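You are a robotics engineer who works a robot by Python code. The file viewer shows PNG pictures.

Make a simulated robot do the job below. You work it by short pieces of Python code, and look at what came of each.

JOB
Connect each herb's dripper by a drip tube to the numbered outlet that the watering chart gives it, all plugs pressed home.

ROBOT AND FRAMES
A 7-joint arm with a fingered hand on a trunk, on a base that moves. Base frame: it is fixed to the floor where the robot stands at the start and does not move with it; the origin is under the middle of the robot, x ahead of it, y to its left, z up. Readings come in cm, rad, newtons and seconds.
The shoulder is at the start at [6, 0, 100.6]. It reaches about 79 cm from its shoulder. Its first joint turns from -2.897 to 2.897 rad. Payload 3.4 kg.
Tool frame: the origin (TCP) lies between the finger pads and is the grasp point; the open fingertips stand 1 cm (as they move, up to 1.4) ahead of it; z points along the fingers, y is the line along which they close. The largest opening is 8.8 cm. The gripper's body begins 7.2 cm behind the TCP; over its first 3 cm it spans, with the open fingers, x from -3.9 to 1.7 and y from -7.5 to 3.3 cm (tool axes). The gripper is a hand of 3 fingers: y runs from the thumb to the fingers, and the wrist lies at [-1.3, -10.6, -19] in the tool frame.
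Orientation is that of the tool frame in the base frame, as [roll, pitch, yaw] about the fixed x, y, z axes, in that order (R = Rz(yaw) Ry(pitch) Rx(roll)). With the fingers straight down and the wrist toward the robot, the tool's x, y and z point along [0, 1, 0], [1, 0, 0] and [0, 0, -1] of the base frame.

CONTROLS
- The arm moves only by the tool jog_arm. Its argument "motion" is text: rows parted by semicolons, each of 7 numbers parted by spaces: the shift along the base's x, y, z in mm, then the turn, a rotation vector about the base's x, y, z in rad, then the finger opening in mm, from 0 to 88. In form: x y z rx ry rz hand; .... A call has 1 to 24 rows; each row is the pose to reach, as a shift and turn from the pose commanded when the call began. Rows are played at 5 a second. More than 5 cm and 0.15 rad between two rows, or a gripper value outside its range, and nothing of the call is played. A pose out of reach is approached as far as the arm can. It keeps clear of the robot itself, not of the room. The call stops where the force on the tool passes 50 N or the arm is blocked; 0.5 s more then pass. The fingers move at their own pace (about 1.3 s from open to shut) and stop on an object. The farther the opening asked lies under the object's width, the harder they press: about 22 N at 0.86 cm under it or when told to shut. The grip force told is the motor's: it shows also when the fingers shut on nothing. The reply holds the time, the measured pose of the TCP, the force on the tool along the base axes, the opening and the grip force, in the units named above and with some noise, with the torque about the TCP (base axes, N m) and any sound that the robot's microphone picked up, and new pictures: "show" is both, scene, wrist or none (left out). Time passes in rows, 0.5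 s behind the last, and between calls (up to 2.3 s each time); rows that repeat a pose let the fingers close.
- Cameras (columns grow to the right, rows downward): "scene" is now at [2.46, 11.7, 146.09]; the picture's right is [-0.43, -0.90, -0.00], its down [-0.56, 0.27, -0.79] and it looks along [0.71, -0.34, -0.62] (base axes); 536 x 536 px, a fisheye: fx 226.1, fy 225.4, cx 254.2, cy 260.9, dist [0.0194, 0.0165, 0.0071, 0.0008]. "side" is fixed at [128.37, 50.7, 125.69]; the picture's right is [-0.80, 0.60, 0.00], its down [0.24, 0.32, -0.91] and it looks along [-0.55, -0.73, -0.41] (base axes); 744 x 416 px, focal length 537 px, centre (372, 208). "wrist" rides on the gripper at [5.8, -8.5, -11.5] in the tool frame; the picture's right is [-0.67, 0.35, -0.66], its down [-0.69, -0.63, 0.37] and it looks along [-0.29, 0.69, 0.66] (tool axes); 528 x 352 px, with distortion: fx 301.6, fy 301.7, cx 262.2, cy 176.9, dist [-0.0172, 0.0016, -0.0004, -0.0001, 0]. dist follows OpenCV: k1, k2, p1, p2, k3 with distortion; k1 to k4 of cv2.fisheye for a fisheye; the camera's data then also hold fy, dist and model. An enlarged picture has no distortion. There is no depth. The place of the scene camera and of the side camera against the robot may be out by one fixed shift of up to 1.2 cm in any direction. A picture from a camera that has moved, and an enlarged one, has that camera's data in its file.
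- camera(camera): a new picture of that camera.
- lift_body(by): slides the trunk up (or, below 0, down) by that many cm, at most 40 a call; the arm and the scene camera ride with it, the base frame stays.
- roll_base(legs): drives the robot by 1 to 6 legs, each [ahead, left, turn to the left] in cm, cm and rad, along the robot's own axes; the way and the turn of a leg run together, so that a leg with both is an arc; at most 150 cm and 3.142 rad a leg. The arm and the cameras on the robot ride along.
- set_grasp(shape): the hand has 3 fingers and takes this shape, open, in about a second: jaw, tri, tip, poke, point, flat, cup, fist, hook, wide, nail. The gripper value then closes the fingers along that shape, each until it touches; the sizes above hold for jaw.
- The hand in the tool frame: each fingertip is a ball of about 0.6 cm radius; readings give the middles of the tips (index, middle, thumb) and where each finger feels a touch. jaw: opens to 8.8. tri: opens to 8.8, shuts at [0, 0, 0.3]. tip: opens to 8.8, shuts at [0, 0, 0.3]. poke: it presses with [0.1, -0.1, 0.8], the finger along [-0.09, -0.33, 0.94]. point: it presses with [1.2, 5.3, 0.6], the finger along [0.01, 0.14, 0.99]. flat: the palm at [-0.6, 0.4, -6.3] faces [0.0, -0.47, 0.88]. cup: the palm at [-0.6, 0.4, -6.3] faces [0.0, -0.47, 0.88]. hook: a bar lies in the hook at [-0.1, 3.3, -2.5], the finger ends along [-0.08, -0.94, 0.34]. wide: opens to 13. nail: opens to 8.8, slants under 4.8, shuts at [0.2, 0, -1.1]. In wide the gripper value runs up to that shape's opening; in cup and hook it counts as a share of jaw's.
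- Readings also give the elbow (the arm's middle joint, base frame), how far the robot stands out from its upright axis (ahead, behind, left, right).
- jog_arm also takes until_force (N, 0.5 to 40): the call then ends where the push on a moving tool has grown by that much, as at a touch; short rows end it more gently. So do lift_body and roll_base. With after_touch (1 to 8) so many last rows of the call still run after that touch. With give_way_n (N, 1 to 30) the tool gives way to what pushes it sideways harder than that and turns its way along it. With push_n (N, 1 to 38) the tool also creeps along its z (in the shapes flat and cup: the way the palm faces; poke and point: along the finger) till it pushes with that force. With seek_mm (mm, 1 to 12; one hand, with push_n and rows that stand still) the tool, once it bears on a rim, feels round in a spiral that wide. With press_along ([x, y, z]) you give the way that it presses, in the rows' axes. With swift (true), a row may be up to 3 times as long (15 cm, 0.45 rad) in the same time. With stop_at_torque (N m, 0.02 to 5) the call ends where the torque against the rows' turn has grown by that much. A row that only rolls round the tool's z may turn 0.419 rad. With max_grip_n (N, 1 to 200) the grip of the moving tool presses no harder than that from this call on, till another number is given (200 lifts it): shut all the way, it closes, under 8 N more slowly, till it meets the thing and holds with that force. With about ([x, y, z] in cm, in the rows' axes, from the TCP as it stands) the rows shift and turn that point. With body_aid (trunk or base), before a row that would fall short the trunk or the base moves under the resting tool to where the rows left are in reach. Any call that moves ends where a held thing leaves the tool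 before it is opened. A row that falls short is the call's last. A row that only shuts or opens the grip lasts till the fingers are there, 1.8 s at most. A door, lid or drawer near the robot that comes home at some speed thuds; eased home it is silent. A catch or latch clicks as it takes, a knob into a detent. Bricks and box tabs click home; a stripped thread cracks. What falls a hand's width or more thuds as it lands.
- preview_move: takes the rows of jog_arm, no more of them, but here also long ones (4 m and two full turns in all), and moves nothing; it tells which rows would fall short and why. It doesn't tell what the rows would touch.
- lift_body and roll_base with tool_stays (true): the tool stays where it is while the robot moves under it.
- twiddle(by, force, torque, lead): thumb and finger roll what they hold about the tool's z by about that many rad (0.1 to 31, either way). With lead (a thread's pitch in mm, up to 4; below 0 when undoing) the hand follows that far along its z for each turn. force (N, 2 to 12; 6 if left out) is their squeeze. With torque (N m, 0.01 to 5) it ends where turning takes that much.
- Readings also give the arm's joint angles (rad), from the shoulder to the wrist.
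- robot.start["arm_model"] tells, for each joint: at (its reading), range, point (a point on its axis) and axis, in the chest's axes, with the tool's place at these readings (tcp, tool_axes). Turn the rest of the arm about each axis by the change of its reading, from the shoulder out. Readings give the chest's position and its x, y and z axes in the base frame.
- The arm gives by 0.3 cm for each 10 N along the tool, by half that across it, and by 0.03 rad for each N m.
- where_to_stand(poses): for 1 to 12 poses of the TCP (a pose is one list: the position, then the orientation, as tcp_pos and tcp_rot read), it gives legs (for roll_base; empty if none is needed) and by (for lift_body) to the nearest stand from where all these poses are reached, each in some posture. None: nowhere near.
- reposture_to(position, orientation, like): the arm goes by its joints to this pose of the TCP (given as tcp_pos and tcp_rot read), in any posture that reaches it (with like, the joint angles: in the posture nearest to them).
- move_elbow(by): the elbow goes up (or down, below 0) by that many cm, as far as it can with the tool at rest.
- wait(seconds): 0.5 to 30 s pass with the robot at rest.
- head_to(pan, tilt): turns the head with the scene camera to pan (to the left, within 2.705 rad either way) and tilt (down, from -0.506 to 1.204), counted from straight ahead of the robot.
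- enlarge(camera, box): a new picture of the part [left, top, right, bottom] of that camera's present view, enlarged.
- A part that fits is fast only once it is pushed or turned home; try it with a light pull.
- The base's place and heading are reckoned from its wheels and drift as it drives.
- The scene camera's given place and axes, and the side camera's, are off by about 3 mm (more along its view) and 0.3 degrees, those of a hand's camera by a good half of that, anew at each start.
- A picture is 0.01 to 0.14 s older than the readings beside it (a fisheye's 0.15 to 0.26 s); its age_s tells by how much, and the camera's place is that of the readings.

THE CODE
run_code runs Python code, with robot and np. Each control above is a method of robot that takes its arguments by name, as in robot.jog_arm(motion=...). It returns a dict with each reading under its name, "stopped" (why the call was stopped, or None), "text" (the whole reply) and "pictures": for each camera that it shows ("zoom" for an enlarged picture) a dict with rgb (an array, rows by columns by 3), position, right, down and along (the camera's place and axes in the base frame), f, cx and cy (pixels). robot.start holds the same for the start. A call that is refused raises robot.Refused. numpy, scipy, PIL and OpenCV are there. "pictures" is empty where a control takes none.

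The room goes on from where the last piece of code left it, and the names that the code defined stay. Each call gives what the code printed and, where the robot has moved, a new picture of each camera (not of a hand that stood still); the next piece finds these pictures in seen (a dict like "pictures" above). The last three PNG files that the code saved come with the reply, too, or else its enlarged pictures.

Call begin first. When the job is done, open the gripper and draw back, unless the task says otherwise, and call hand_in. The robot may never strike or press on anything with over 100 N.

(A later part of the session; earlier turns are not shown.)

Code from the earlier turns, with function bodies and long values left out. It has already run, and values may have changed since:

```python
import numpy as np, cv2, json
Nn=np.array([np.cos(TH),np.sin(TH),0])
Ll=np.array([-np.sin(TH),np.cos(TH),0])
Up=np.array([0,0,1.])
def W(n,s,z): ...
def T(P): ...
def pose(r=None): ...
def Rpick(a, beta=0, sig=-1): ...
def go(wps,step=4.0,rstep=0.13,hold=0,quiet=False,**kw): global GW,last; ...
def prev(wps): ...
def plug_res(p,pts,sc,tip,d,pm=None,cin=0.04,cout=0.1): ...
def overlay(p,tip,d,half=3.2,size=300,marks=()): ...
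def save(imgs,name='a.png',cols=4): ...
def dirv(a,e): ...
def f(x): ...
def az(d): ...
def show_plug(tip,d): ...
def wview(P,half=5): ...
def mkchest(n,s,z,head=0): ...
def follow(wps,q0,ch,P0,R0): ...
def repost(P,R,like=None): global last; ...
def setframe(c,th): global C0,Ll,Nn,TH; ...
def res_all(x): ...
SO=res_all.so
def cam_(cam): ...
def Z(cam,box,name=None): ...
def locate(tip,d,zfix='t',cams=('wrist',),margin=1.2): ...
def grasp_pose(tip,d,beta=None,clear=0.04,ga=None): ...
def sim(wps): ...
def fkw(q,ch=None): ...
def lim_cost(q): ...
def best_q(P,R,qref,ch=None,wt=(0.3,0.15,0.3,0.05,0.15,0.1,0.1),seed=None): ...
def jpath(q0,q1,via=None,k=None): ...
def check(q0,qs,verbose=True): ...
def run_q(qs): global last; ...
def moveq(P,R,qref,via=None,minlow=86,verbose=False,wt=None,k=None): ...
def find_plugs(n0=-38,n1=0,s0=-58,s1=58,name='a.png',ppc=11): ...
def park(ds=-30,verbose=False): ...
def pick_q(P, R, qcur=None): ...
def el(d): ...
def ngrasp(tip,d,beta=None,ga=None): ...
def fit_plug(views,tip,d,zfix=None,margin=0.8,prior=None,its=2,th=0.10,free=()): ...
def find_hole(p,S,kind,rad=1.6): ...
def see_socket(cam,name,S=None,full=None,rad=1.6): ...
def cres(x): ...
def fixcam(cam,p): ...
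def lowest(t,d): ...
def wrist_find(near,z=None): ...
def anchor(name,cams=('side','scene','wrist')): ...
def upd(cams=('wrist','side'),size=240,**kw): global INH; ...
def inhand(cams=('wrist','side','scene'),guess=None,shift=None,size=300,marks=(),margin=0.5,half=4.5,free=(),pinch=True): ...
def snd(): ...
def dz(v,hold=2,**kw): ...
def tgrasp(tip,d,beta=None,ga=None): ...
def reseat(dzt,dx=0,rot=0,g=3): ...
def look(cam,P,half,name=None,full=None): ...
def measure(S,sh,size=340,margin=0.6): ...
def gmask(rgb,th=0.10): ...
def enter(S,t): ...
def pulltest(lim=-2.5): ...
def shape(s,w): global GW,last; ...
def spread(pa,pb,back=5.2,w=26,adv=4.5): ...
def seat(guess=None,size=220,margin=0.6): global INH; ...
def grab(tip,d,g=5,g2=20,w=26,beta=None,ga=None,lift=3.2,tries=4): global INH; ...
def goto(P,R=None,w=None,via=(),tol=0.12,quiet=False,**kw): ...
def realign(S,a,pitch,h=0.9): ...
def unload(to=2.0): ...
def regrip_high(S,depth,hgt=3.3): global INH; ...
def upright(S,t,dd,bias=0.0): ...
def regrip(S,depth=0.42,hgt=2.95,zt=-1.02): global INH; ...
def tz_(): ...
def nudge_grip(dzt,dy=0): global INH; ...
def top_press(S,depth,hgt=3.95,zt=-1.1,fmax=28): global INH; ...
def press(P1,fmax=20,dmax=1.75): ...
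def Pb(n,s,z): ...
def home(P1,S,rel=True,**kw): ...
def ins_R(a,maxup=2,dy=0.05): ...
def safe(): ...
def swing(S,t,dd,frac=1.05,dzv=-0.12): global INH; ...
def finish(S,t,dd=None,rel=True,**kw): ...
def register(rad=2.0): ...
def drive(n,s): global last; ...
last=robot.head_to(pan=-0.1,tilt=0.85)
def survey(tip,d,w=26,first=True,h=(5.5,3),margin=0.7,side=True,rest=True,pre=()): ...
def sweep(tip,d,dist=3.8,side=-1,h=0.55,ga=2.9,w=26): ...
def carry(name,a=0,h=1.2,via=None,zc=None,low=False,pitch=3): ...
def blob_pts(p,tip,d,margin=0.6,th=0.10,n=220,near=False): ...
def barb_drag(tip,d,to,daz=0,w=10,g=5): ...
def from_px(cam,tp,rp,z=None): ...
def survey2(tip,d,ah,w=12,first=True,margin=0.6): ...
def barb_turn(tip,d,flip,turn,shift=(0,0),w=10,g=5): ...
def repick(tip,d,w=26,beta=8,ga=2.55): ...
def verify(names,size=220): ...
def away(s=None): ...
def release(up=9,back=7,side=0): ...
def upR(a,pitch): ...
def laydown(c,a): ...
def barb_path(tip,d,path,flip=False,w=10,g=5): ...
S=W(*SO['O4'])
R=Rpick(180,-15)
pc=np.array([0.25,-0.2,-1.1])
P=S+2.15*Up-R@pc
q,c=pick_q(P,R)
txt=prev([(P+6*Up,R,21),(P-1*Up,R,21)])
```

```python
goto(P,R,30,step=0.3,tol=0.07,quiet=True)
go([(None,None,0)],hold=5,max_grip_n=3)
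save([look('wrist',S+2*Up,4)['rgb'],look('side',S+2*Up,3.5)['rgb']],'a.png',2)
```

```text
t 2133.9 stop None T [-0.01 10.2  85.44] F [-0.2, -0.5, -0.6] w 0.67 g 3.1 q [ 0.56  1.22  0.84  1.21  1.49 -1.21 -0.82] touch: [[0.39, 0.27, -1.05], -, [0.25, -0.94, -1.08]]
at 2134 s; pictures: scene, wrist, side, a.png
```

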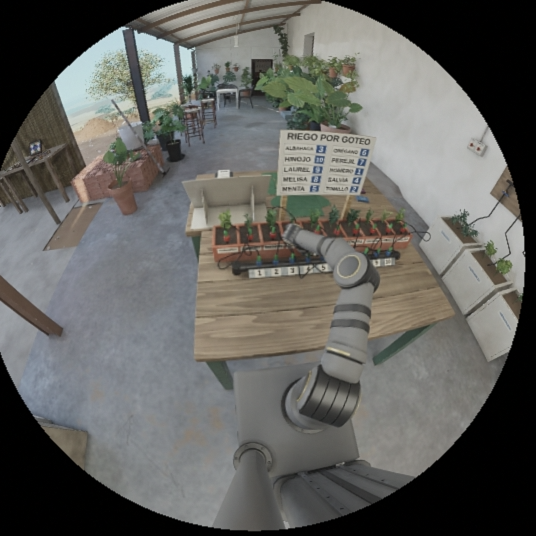

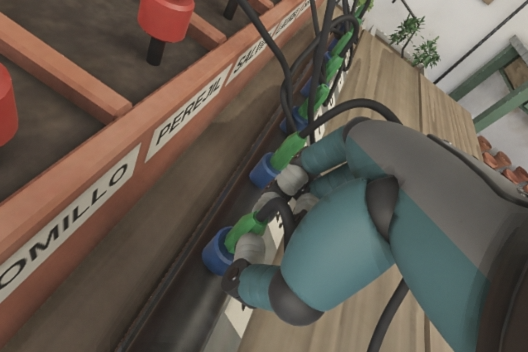

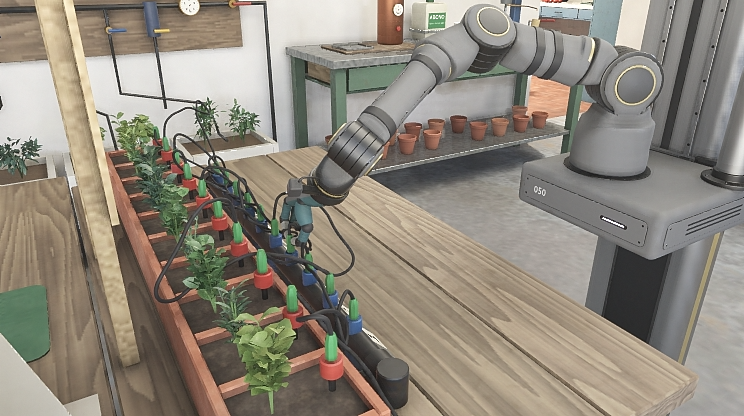

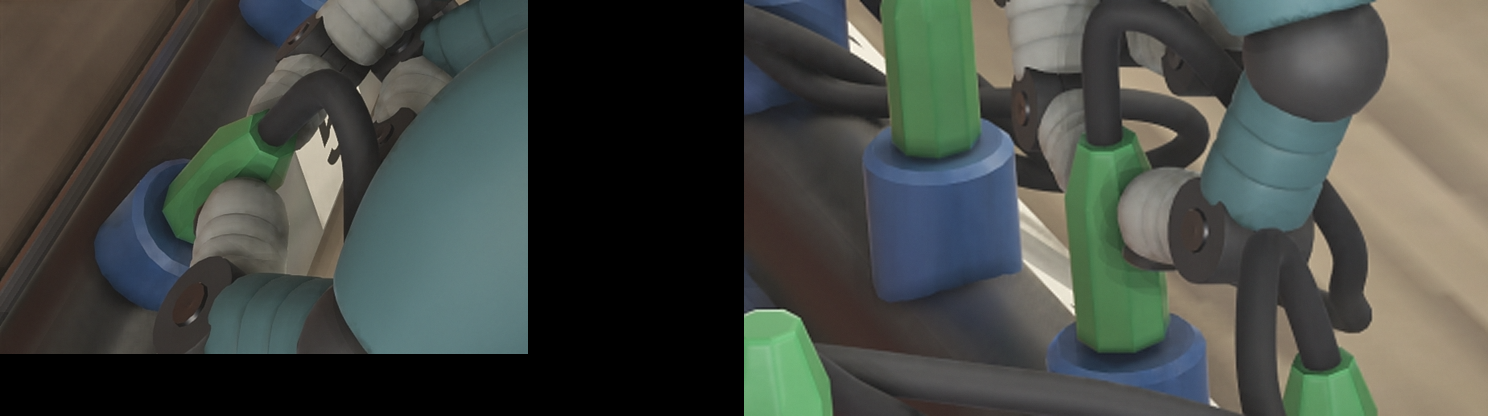

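```python
go([(None,None,0)],hold=3,max_grip_n=18); print(snd())
z0=pose()[0][2]; log=[]
for k in range(7):
    go([(pose()[0]-0.22*Up,None,0)],hold=2,quiet=True); F=last.get('mean force') or last['wrist_force']
    log.append('%.2f:%s%s'%(z0-pose()[0][2],np.round(F,1),''.join(snd())))
    if F[2]>14.5 or last['stopped'] or last['width']<0.25: break
print('\n'.join(log),last['width'],last.get('touch'))
save([look('wrist',S+2*Up,4)['rgb'],look('side',S+1.5*Up,2.6)['rgb']],'a.png',2)
```

```text
t 2135.2 stop None T [ 0.07 10.17 85.39] F [1.2, -0.8, 0.8] w 0.53 g 18.4 q [ 0.56  1.22  0.84  1.21  1.48 -1.21 -0.82] touch: [[0.31, 0.43, -0.55], -, [0.41, -0.97, -0.76]]
[]
0.01:[ 0.2 -1.6  2.9]
-0.05:[-0.4 -2.9  5.4]
0.22:[-1.1 -1.4  7.6]
0.15:[-1.4 -2.   9.5]
0.29:[-1.2 -2.1 13.2]
0.34:[-2.2 -1.4 15.9] 0.69 [[0.32, 0.32, -0.67], None, [0.45, -0.93, -0.74]]
at 2139 s; pictures: scene, wrist, side, a.png
```

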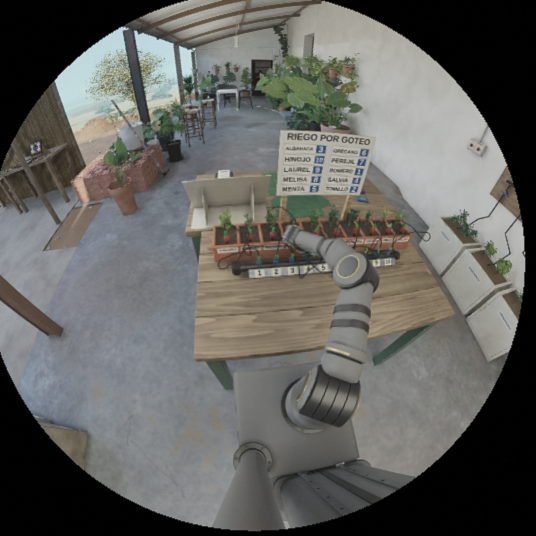

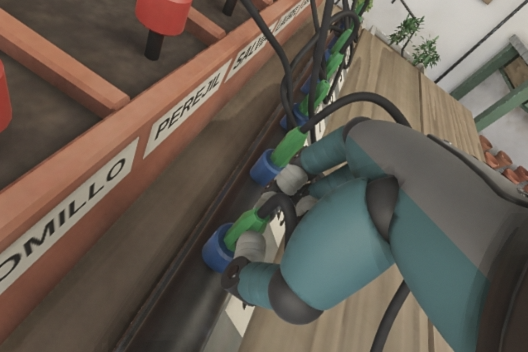

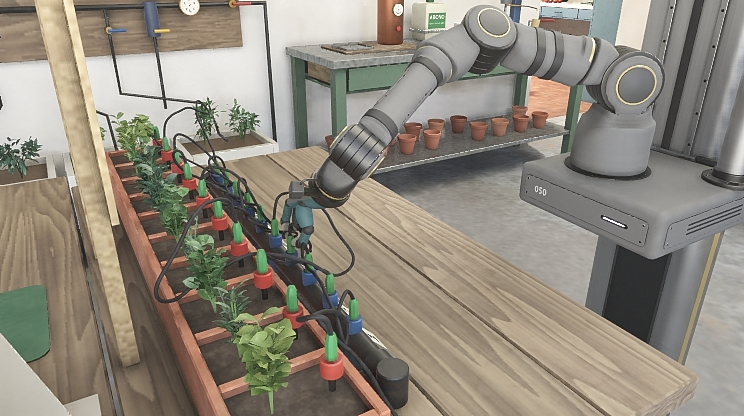

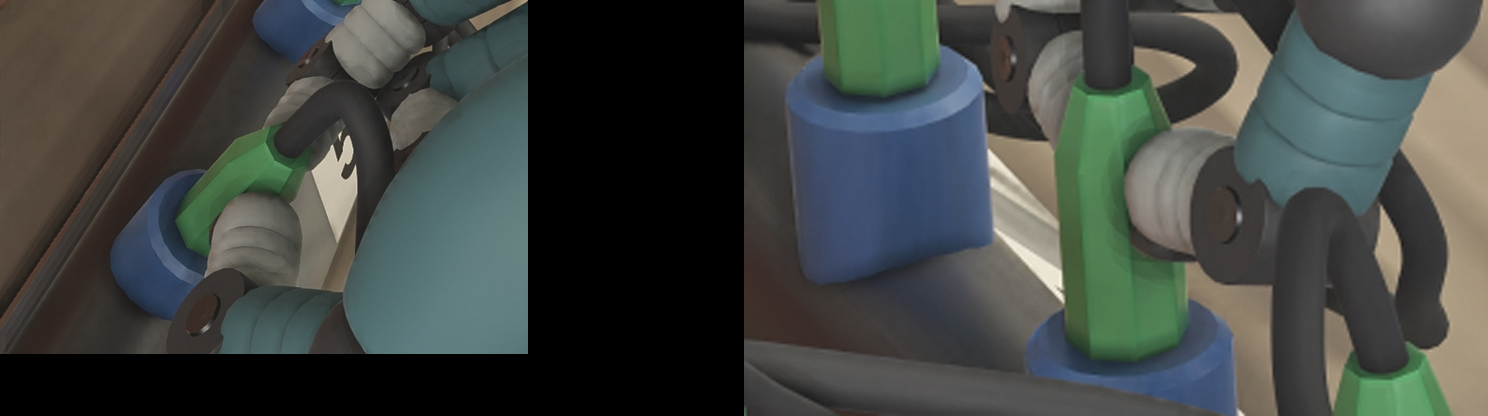

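```python
pulltest(-2.0)
a=look('side',S+1.5*Up,2.6)['rgb']
for k in range(8):
    go([(pose()[0]-0.22*Up,None,0)],hold=2,quiet=True); F=last.get('mean force') or last['wrist_force']; print(np.round(F,1),snd(),end=' ')
    if F[2]>12 or last['stopped']: break
go([(pose()[0]+0.25*Up,None,0)],hold=2,quiet=True); print(last.get('mean force'))
go([(None,None,36)],hold=4,quiet=True)
Pn,Rn=pose()
go([(Pn+0.4*Ll+1*Up,Rn,36),(Pn+0.4*Ll+7*Up,Rn,36),(Pn+0.4*Ll+13*Up-2*Nn,Rn,36)],step=0.8,until_force=3); safe()
save([a,look('side',S+1.0*Up,1.9)['rgb']],'a.png',2)
```

```text
pull 85.09:7.6 85.17:1.2 85.19:0.1 85.17:0.1 85.19:-1.5 85.33:-3.2
[-1.2 -2.1 -1.2] [] [-1.1 -1.3  0.1] [] [-1.1 -2.6  4.4] [] [-1.4 -2.2  6.2] [] [-1.5 -2.7  9.5] [] [-1.9 -2.3 12.2] [] [-3.27, -1.76, 8.36]
t 2158.5 stop None T [-2.04 10.62 97.56] F [0.0, -0.1, 0.9] w 3.67 g 0.1 q [ 0.66  0.93  0.96  1.34  1.66 -1.33 -0.94]
at 2158 s; pictures: scene, wrist, side, a.png
```

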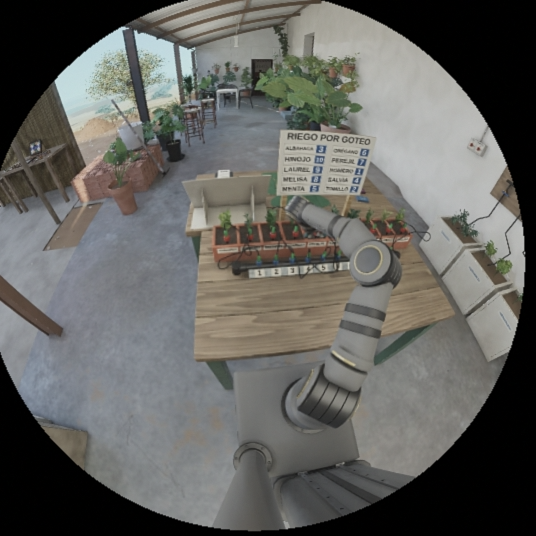

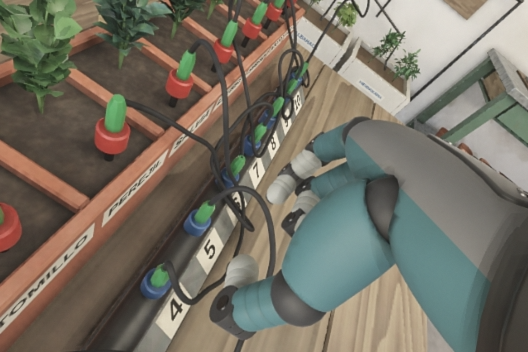

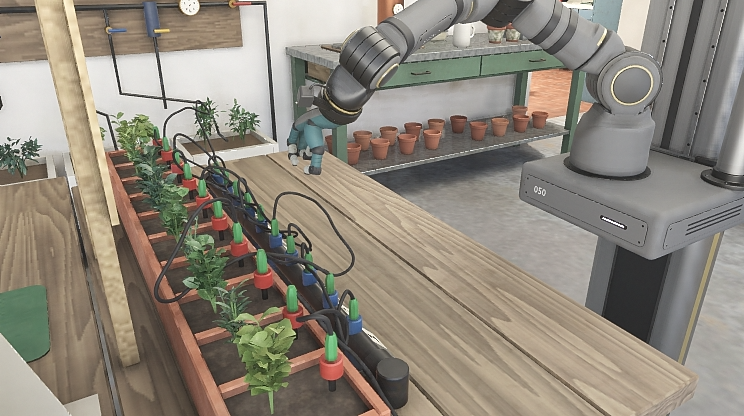

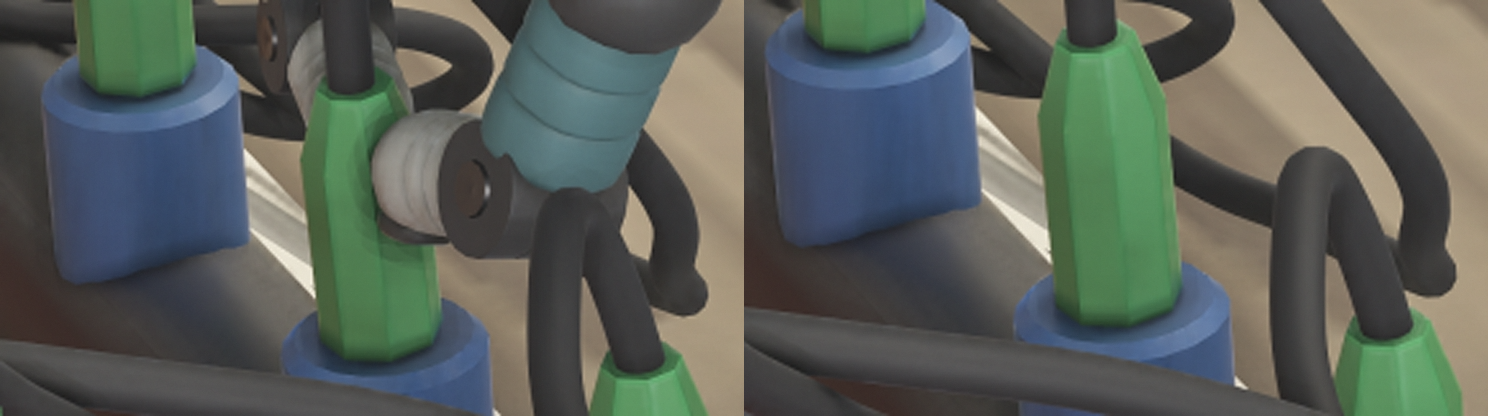

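```python
away(10)
ims=[look('side',W(*SO[k])+1.0*Up,2.2)['rgb'][:,200:544] for k in ('O6','O7','O8','O9','O10','D5','D6','D7','D8','D9','D10','O3')]
save([cv2.resize(i,None,fx=0.75,fy=0.75) for i in ims],'a.png',6)
ims=verify(['O4','O6','O7','O8','O9','O10','D6','D7','D8','D9','D10'],size=200); save(ims,'b.png',6)
```

```text
t 2164.1 stop None T [-13.06  10.09 103.  ] F [0.6, 0.1, 0.2] w 2.63 g 0.0 q [ 1.13  0.51  1.24  1.87  1.87 -1.22 -0.9 ]
t 2166.7 stop None T [-32.03  -5.54 100.99] F [0.1, 0.2, 0.2] w 2.63 g 0.0 q [ 1.68  0.4   1.27  2.08  1.81 -1.22 -1.86]
O4 depth 1.10 fit 0.027 ['scene', 'side']
O6 depth 1.03 fit 0.023 ['scene', 'side']
O7 depth 1.05 fit 0.028 ['scene', 'side']
O8 depth 1.02 fit 0.029 ['side']
O9 depth 1.08 fit 0.030 ['side']
O10 depth 1.04 fit 0.035 ['side']
D6 depth 1.02 fit 0.029 ['scene', 'side']
D7 depth 1.05 fit 0.022 ['scene', 'side']
D8 depth 1.06 fit 0.031 ['scene', 'side']
D9 depth 1.03 fit 0.029 ['scene', 'side']
D10 depth 1.04 fit 0.031 ['scene', 'side']
at 2167 s; pictures: scene, wrist, side, a.png, b.png
```

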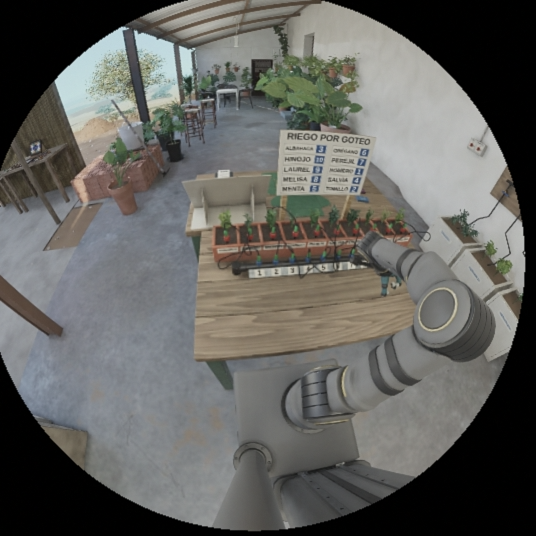

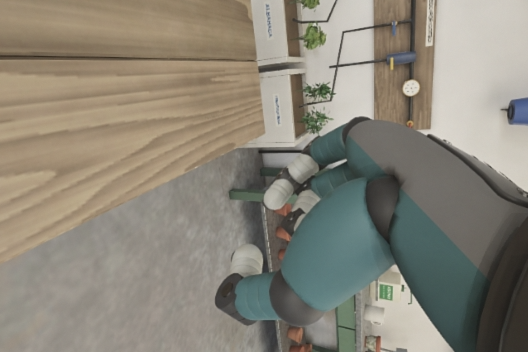

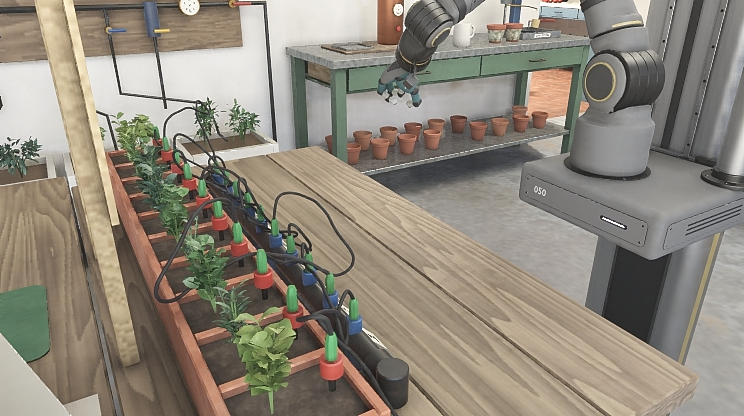

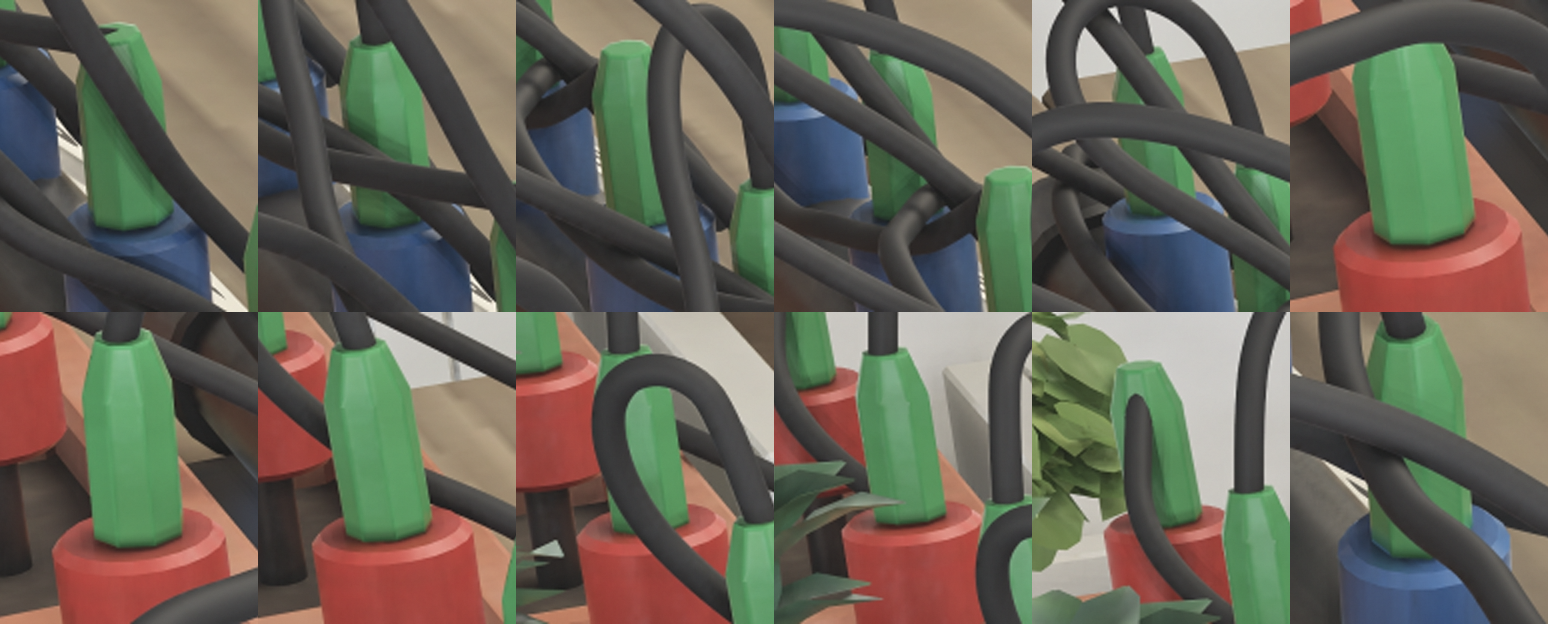

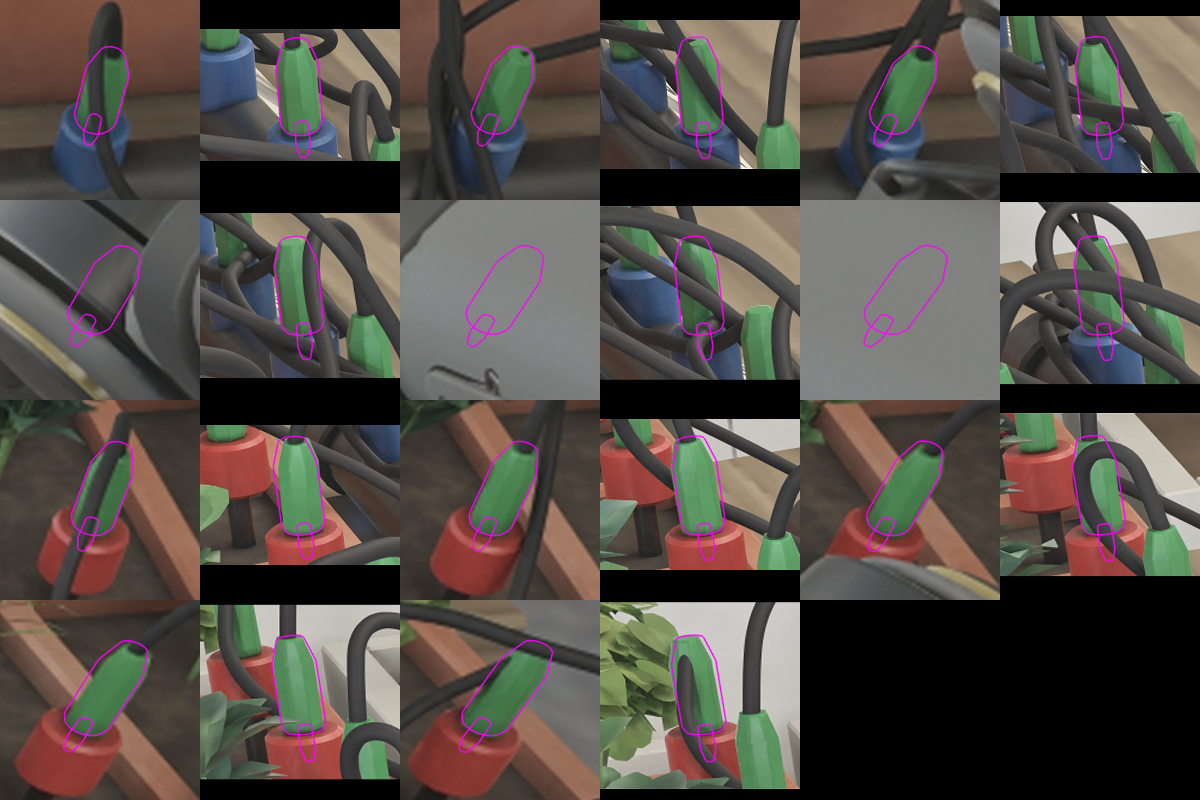

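```python
drive(-68,-12)
go([(None,None,80)],hold=6)
last=robot.wait(seconds=3)
a=look('scene',W(5,-22,88),25)['rgb']; b=look('scene',W(5,22,88),27)['rgb']; c=look('scene',W(35,0,112),32)['rgb']
save([b,a,c],'a.png',3)
save([look('scene',W(4,-32,88),14)['rgb'],look('scene',W(4,-12,88),14)['rgb'],look('scene',W(4,8,88),14)['rgb']],'b.png',3)
```

```text
drive None [-67.74 -12.13] [40.3, 27.1, 28.0, 34.8]
t 2171.3 stop None T [-36.95 -42.51 101.05] F [-0.3, 0.4, 0.1] w 7.68 g 0.1 q [ 1.68  0.4   1.27  2.08  1.81 -1.22 -1.86]
at 2174 s; pictures: scene, wrist, side, a.png, b.png
```

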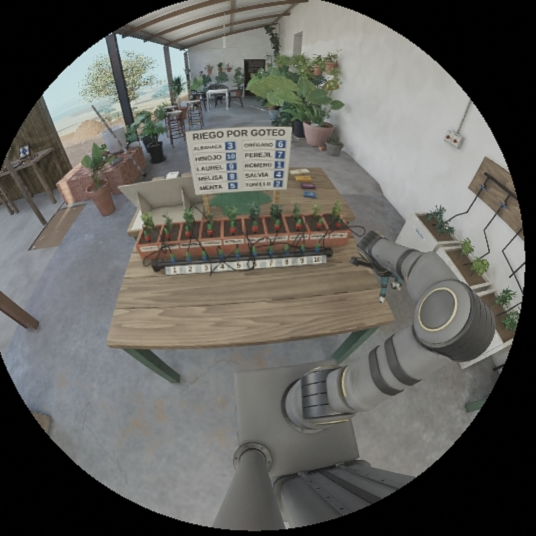

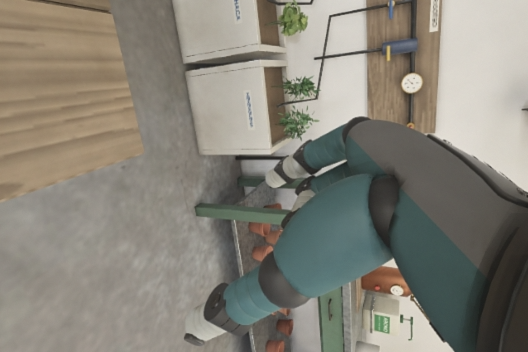

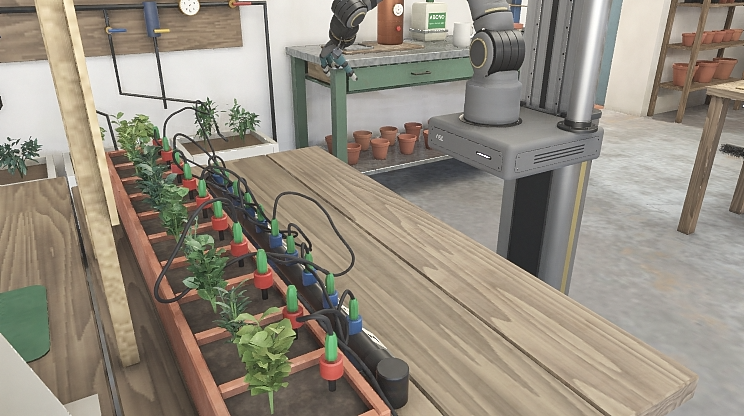

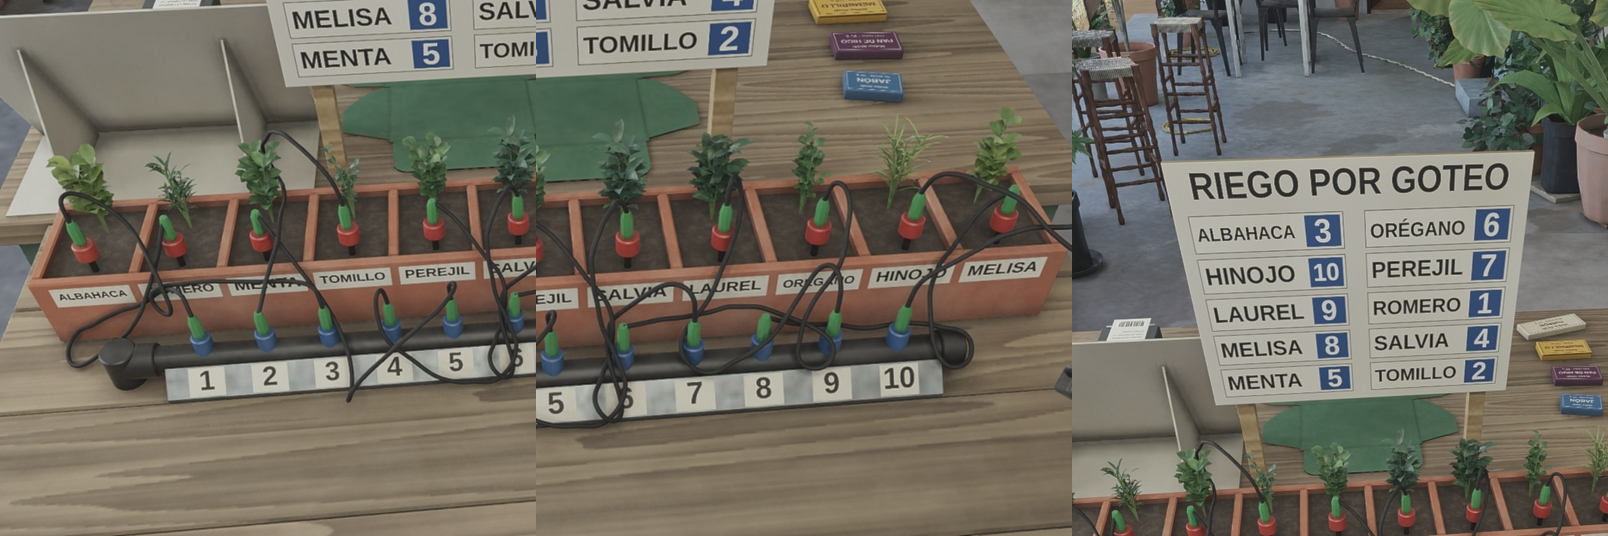

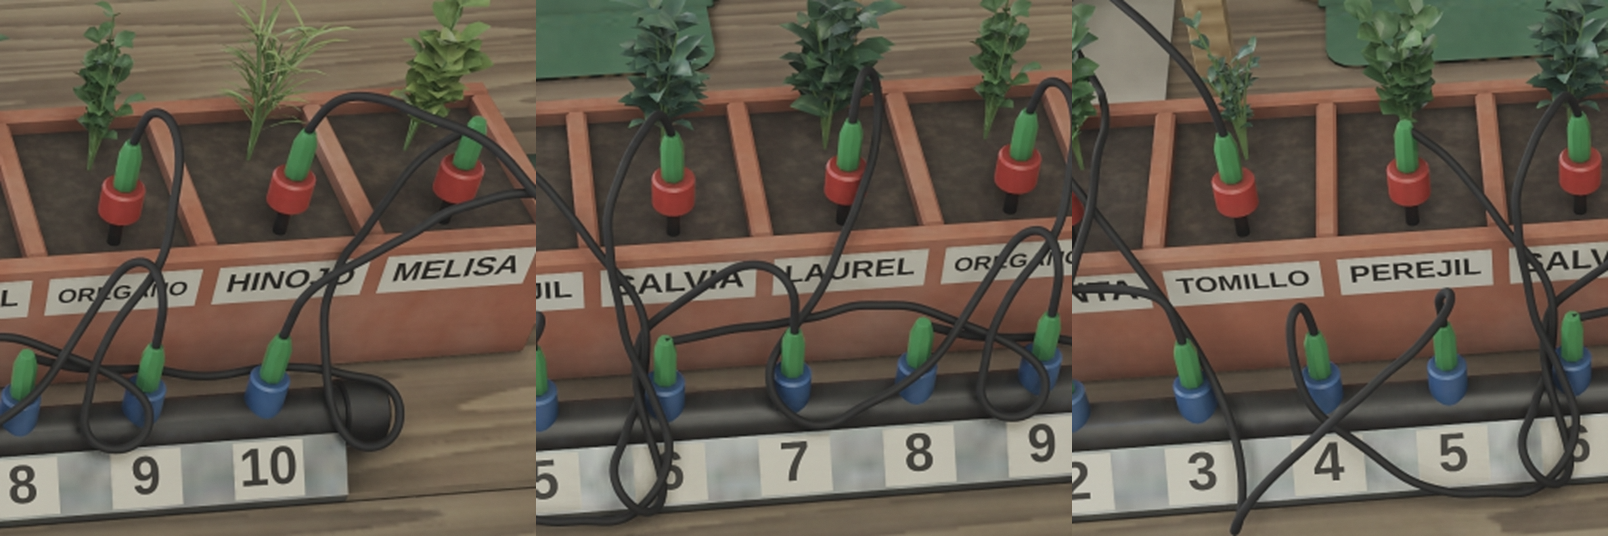

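Request:
hand_in()

```text
Handed in.
```

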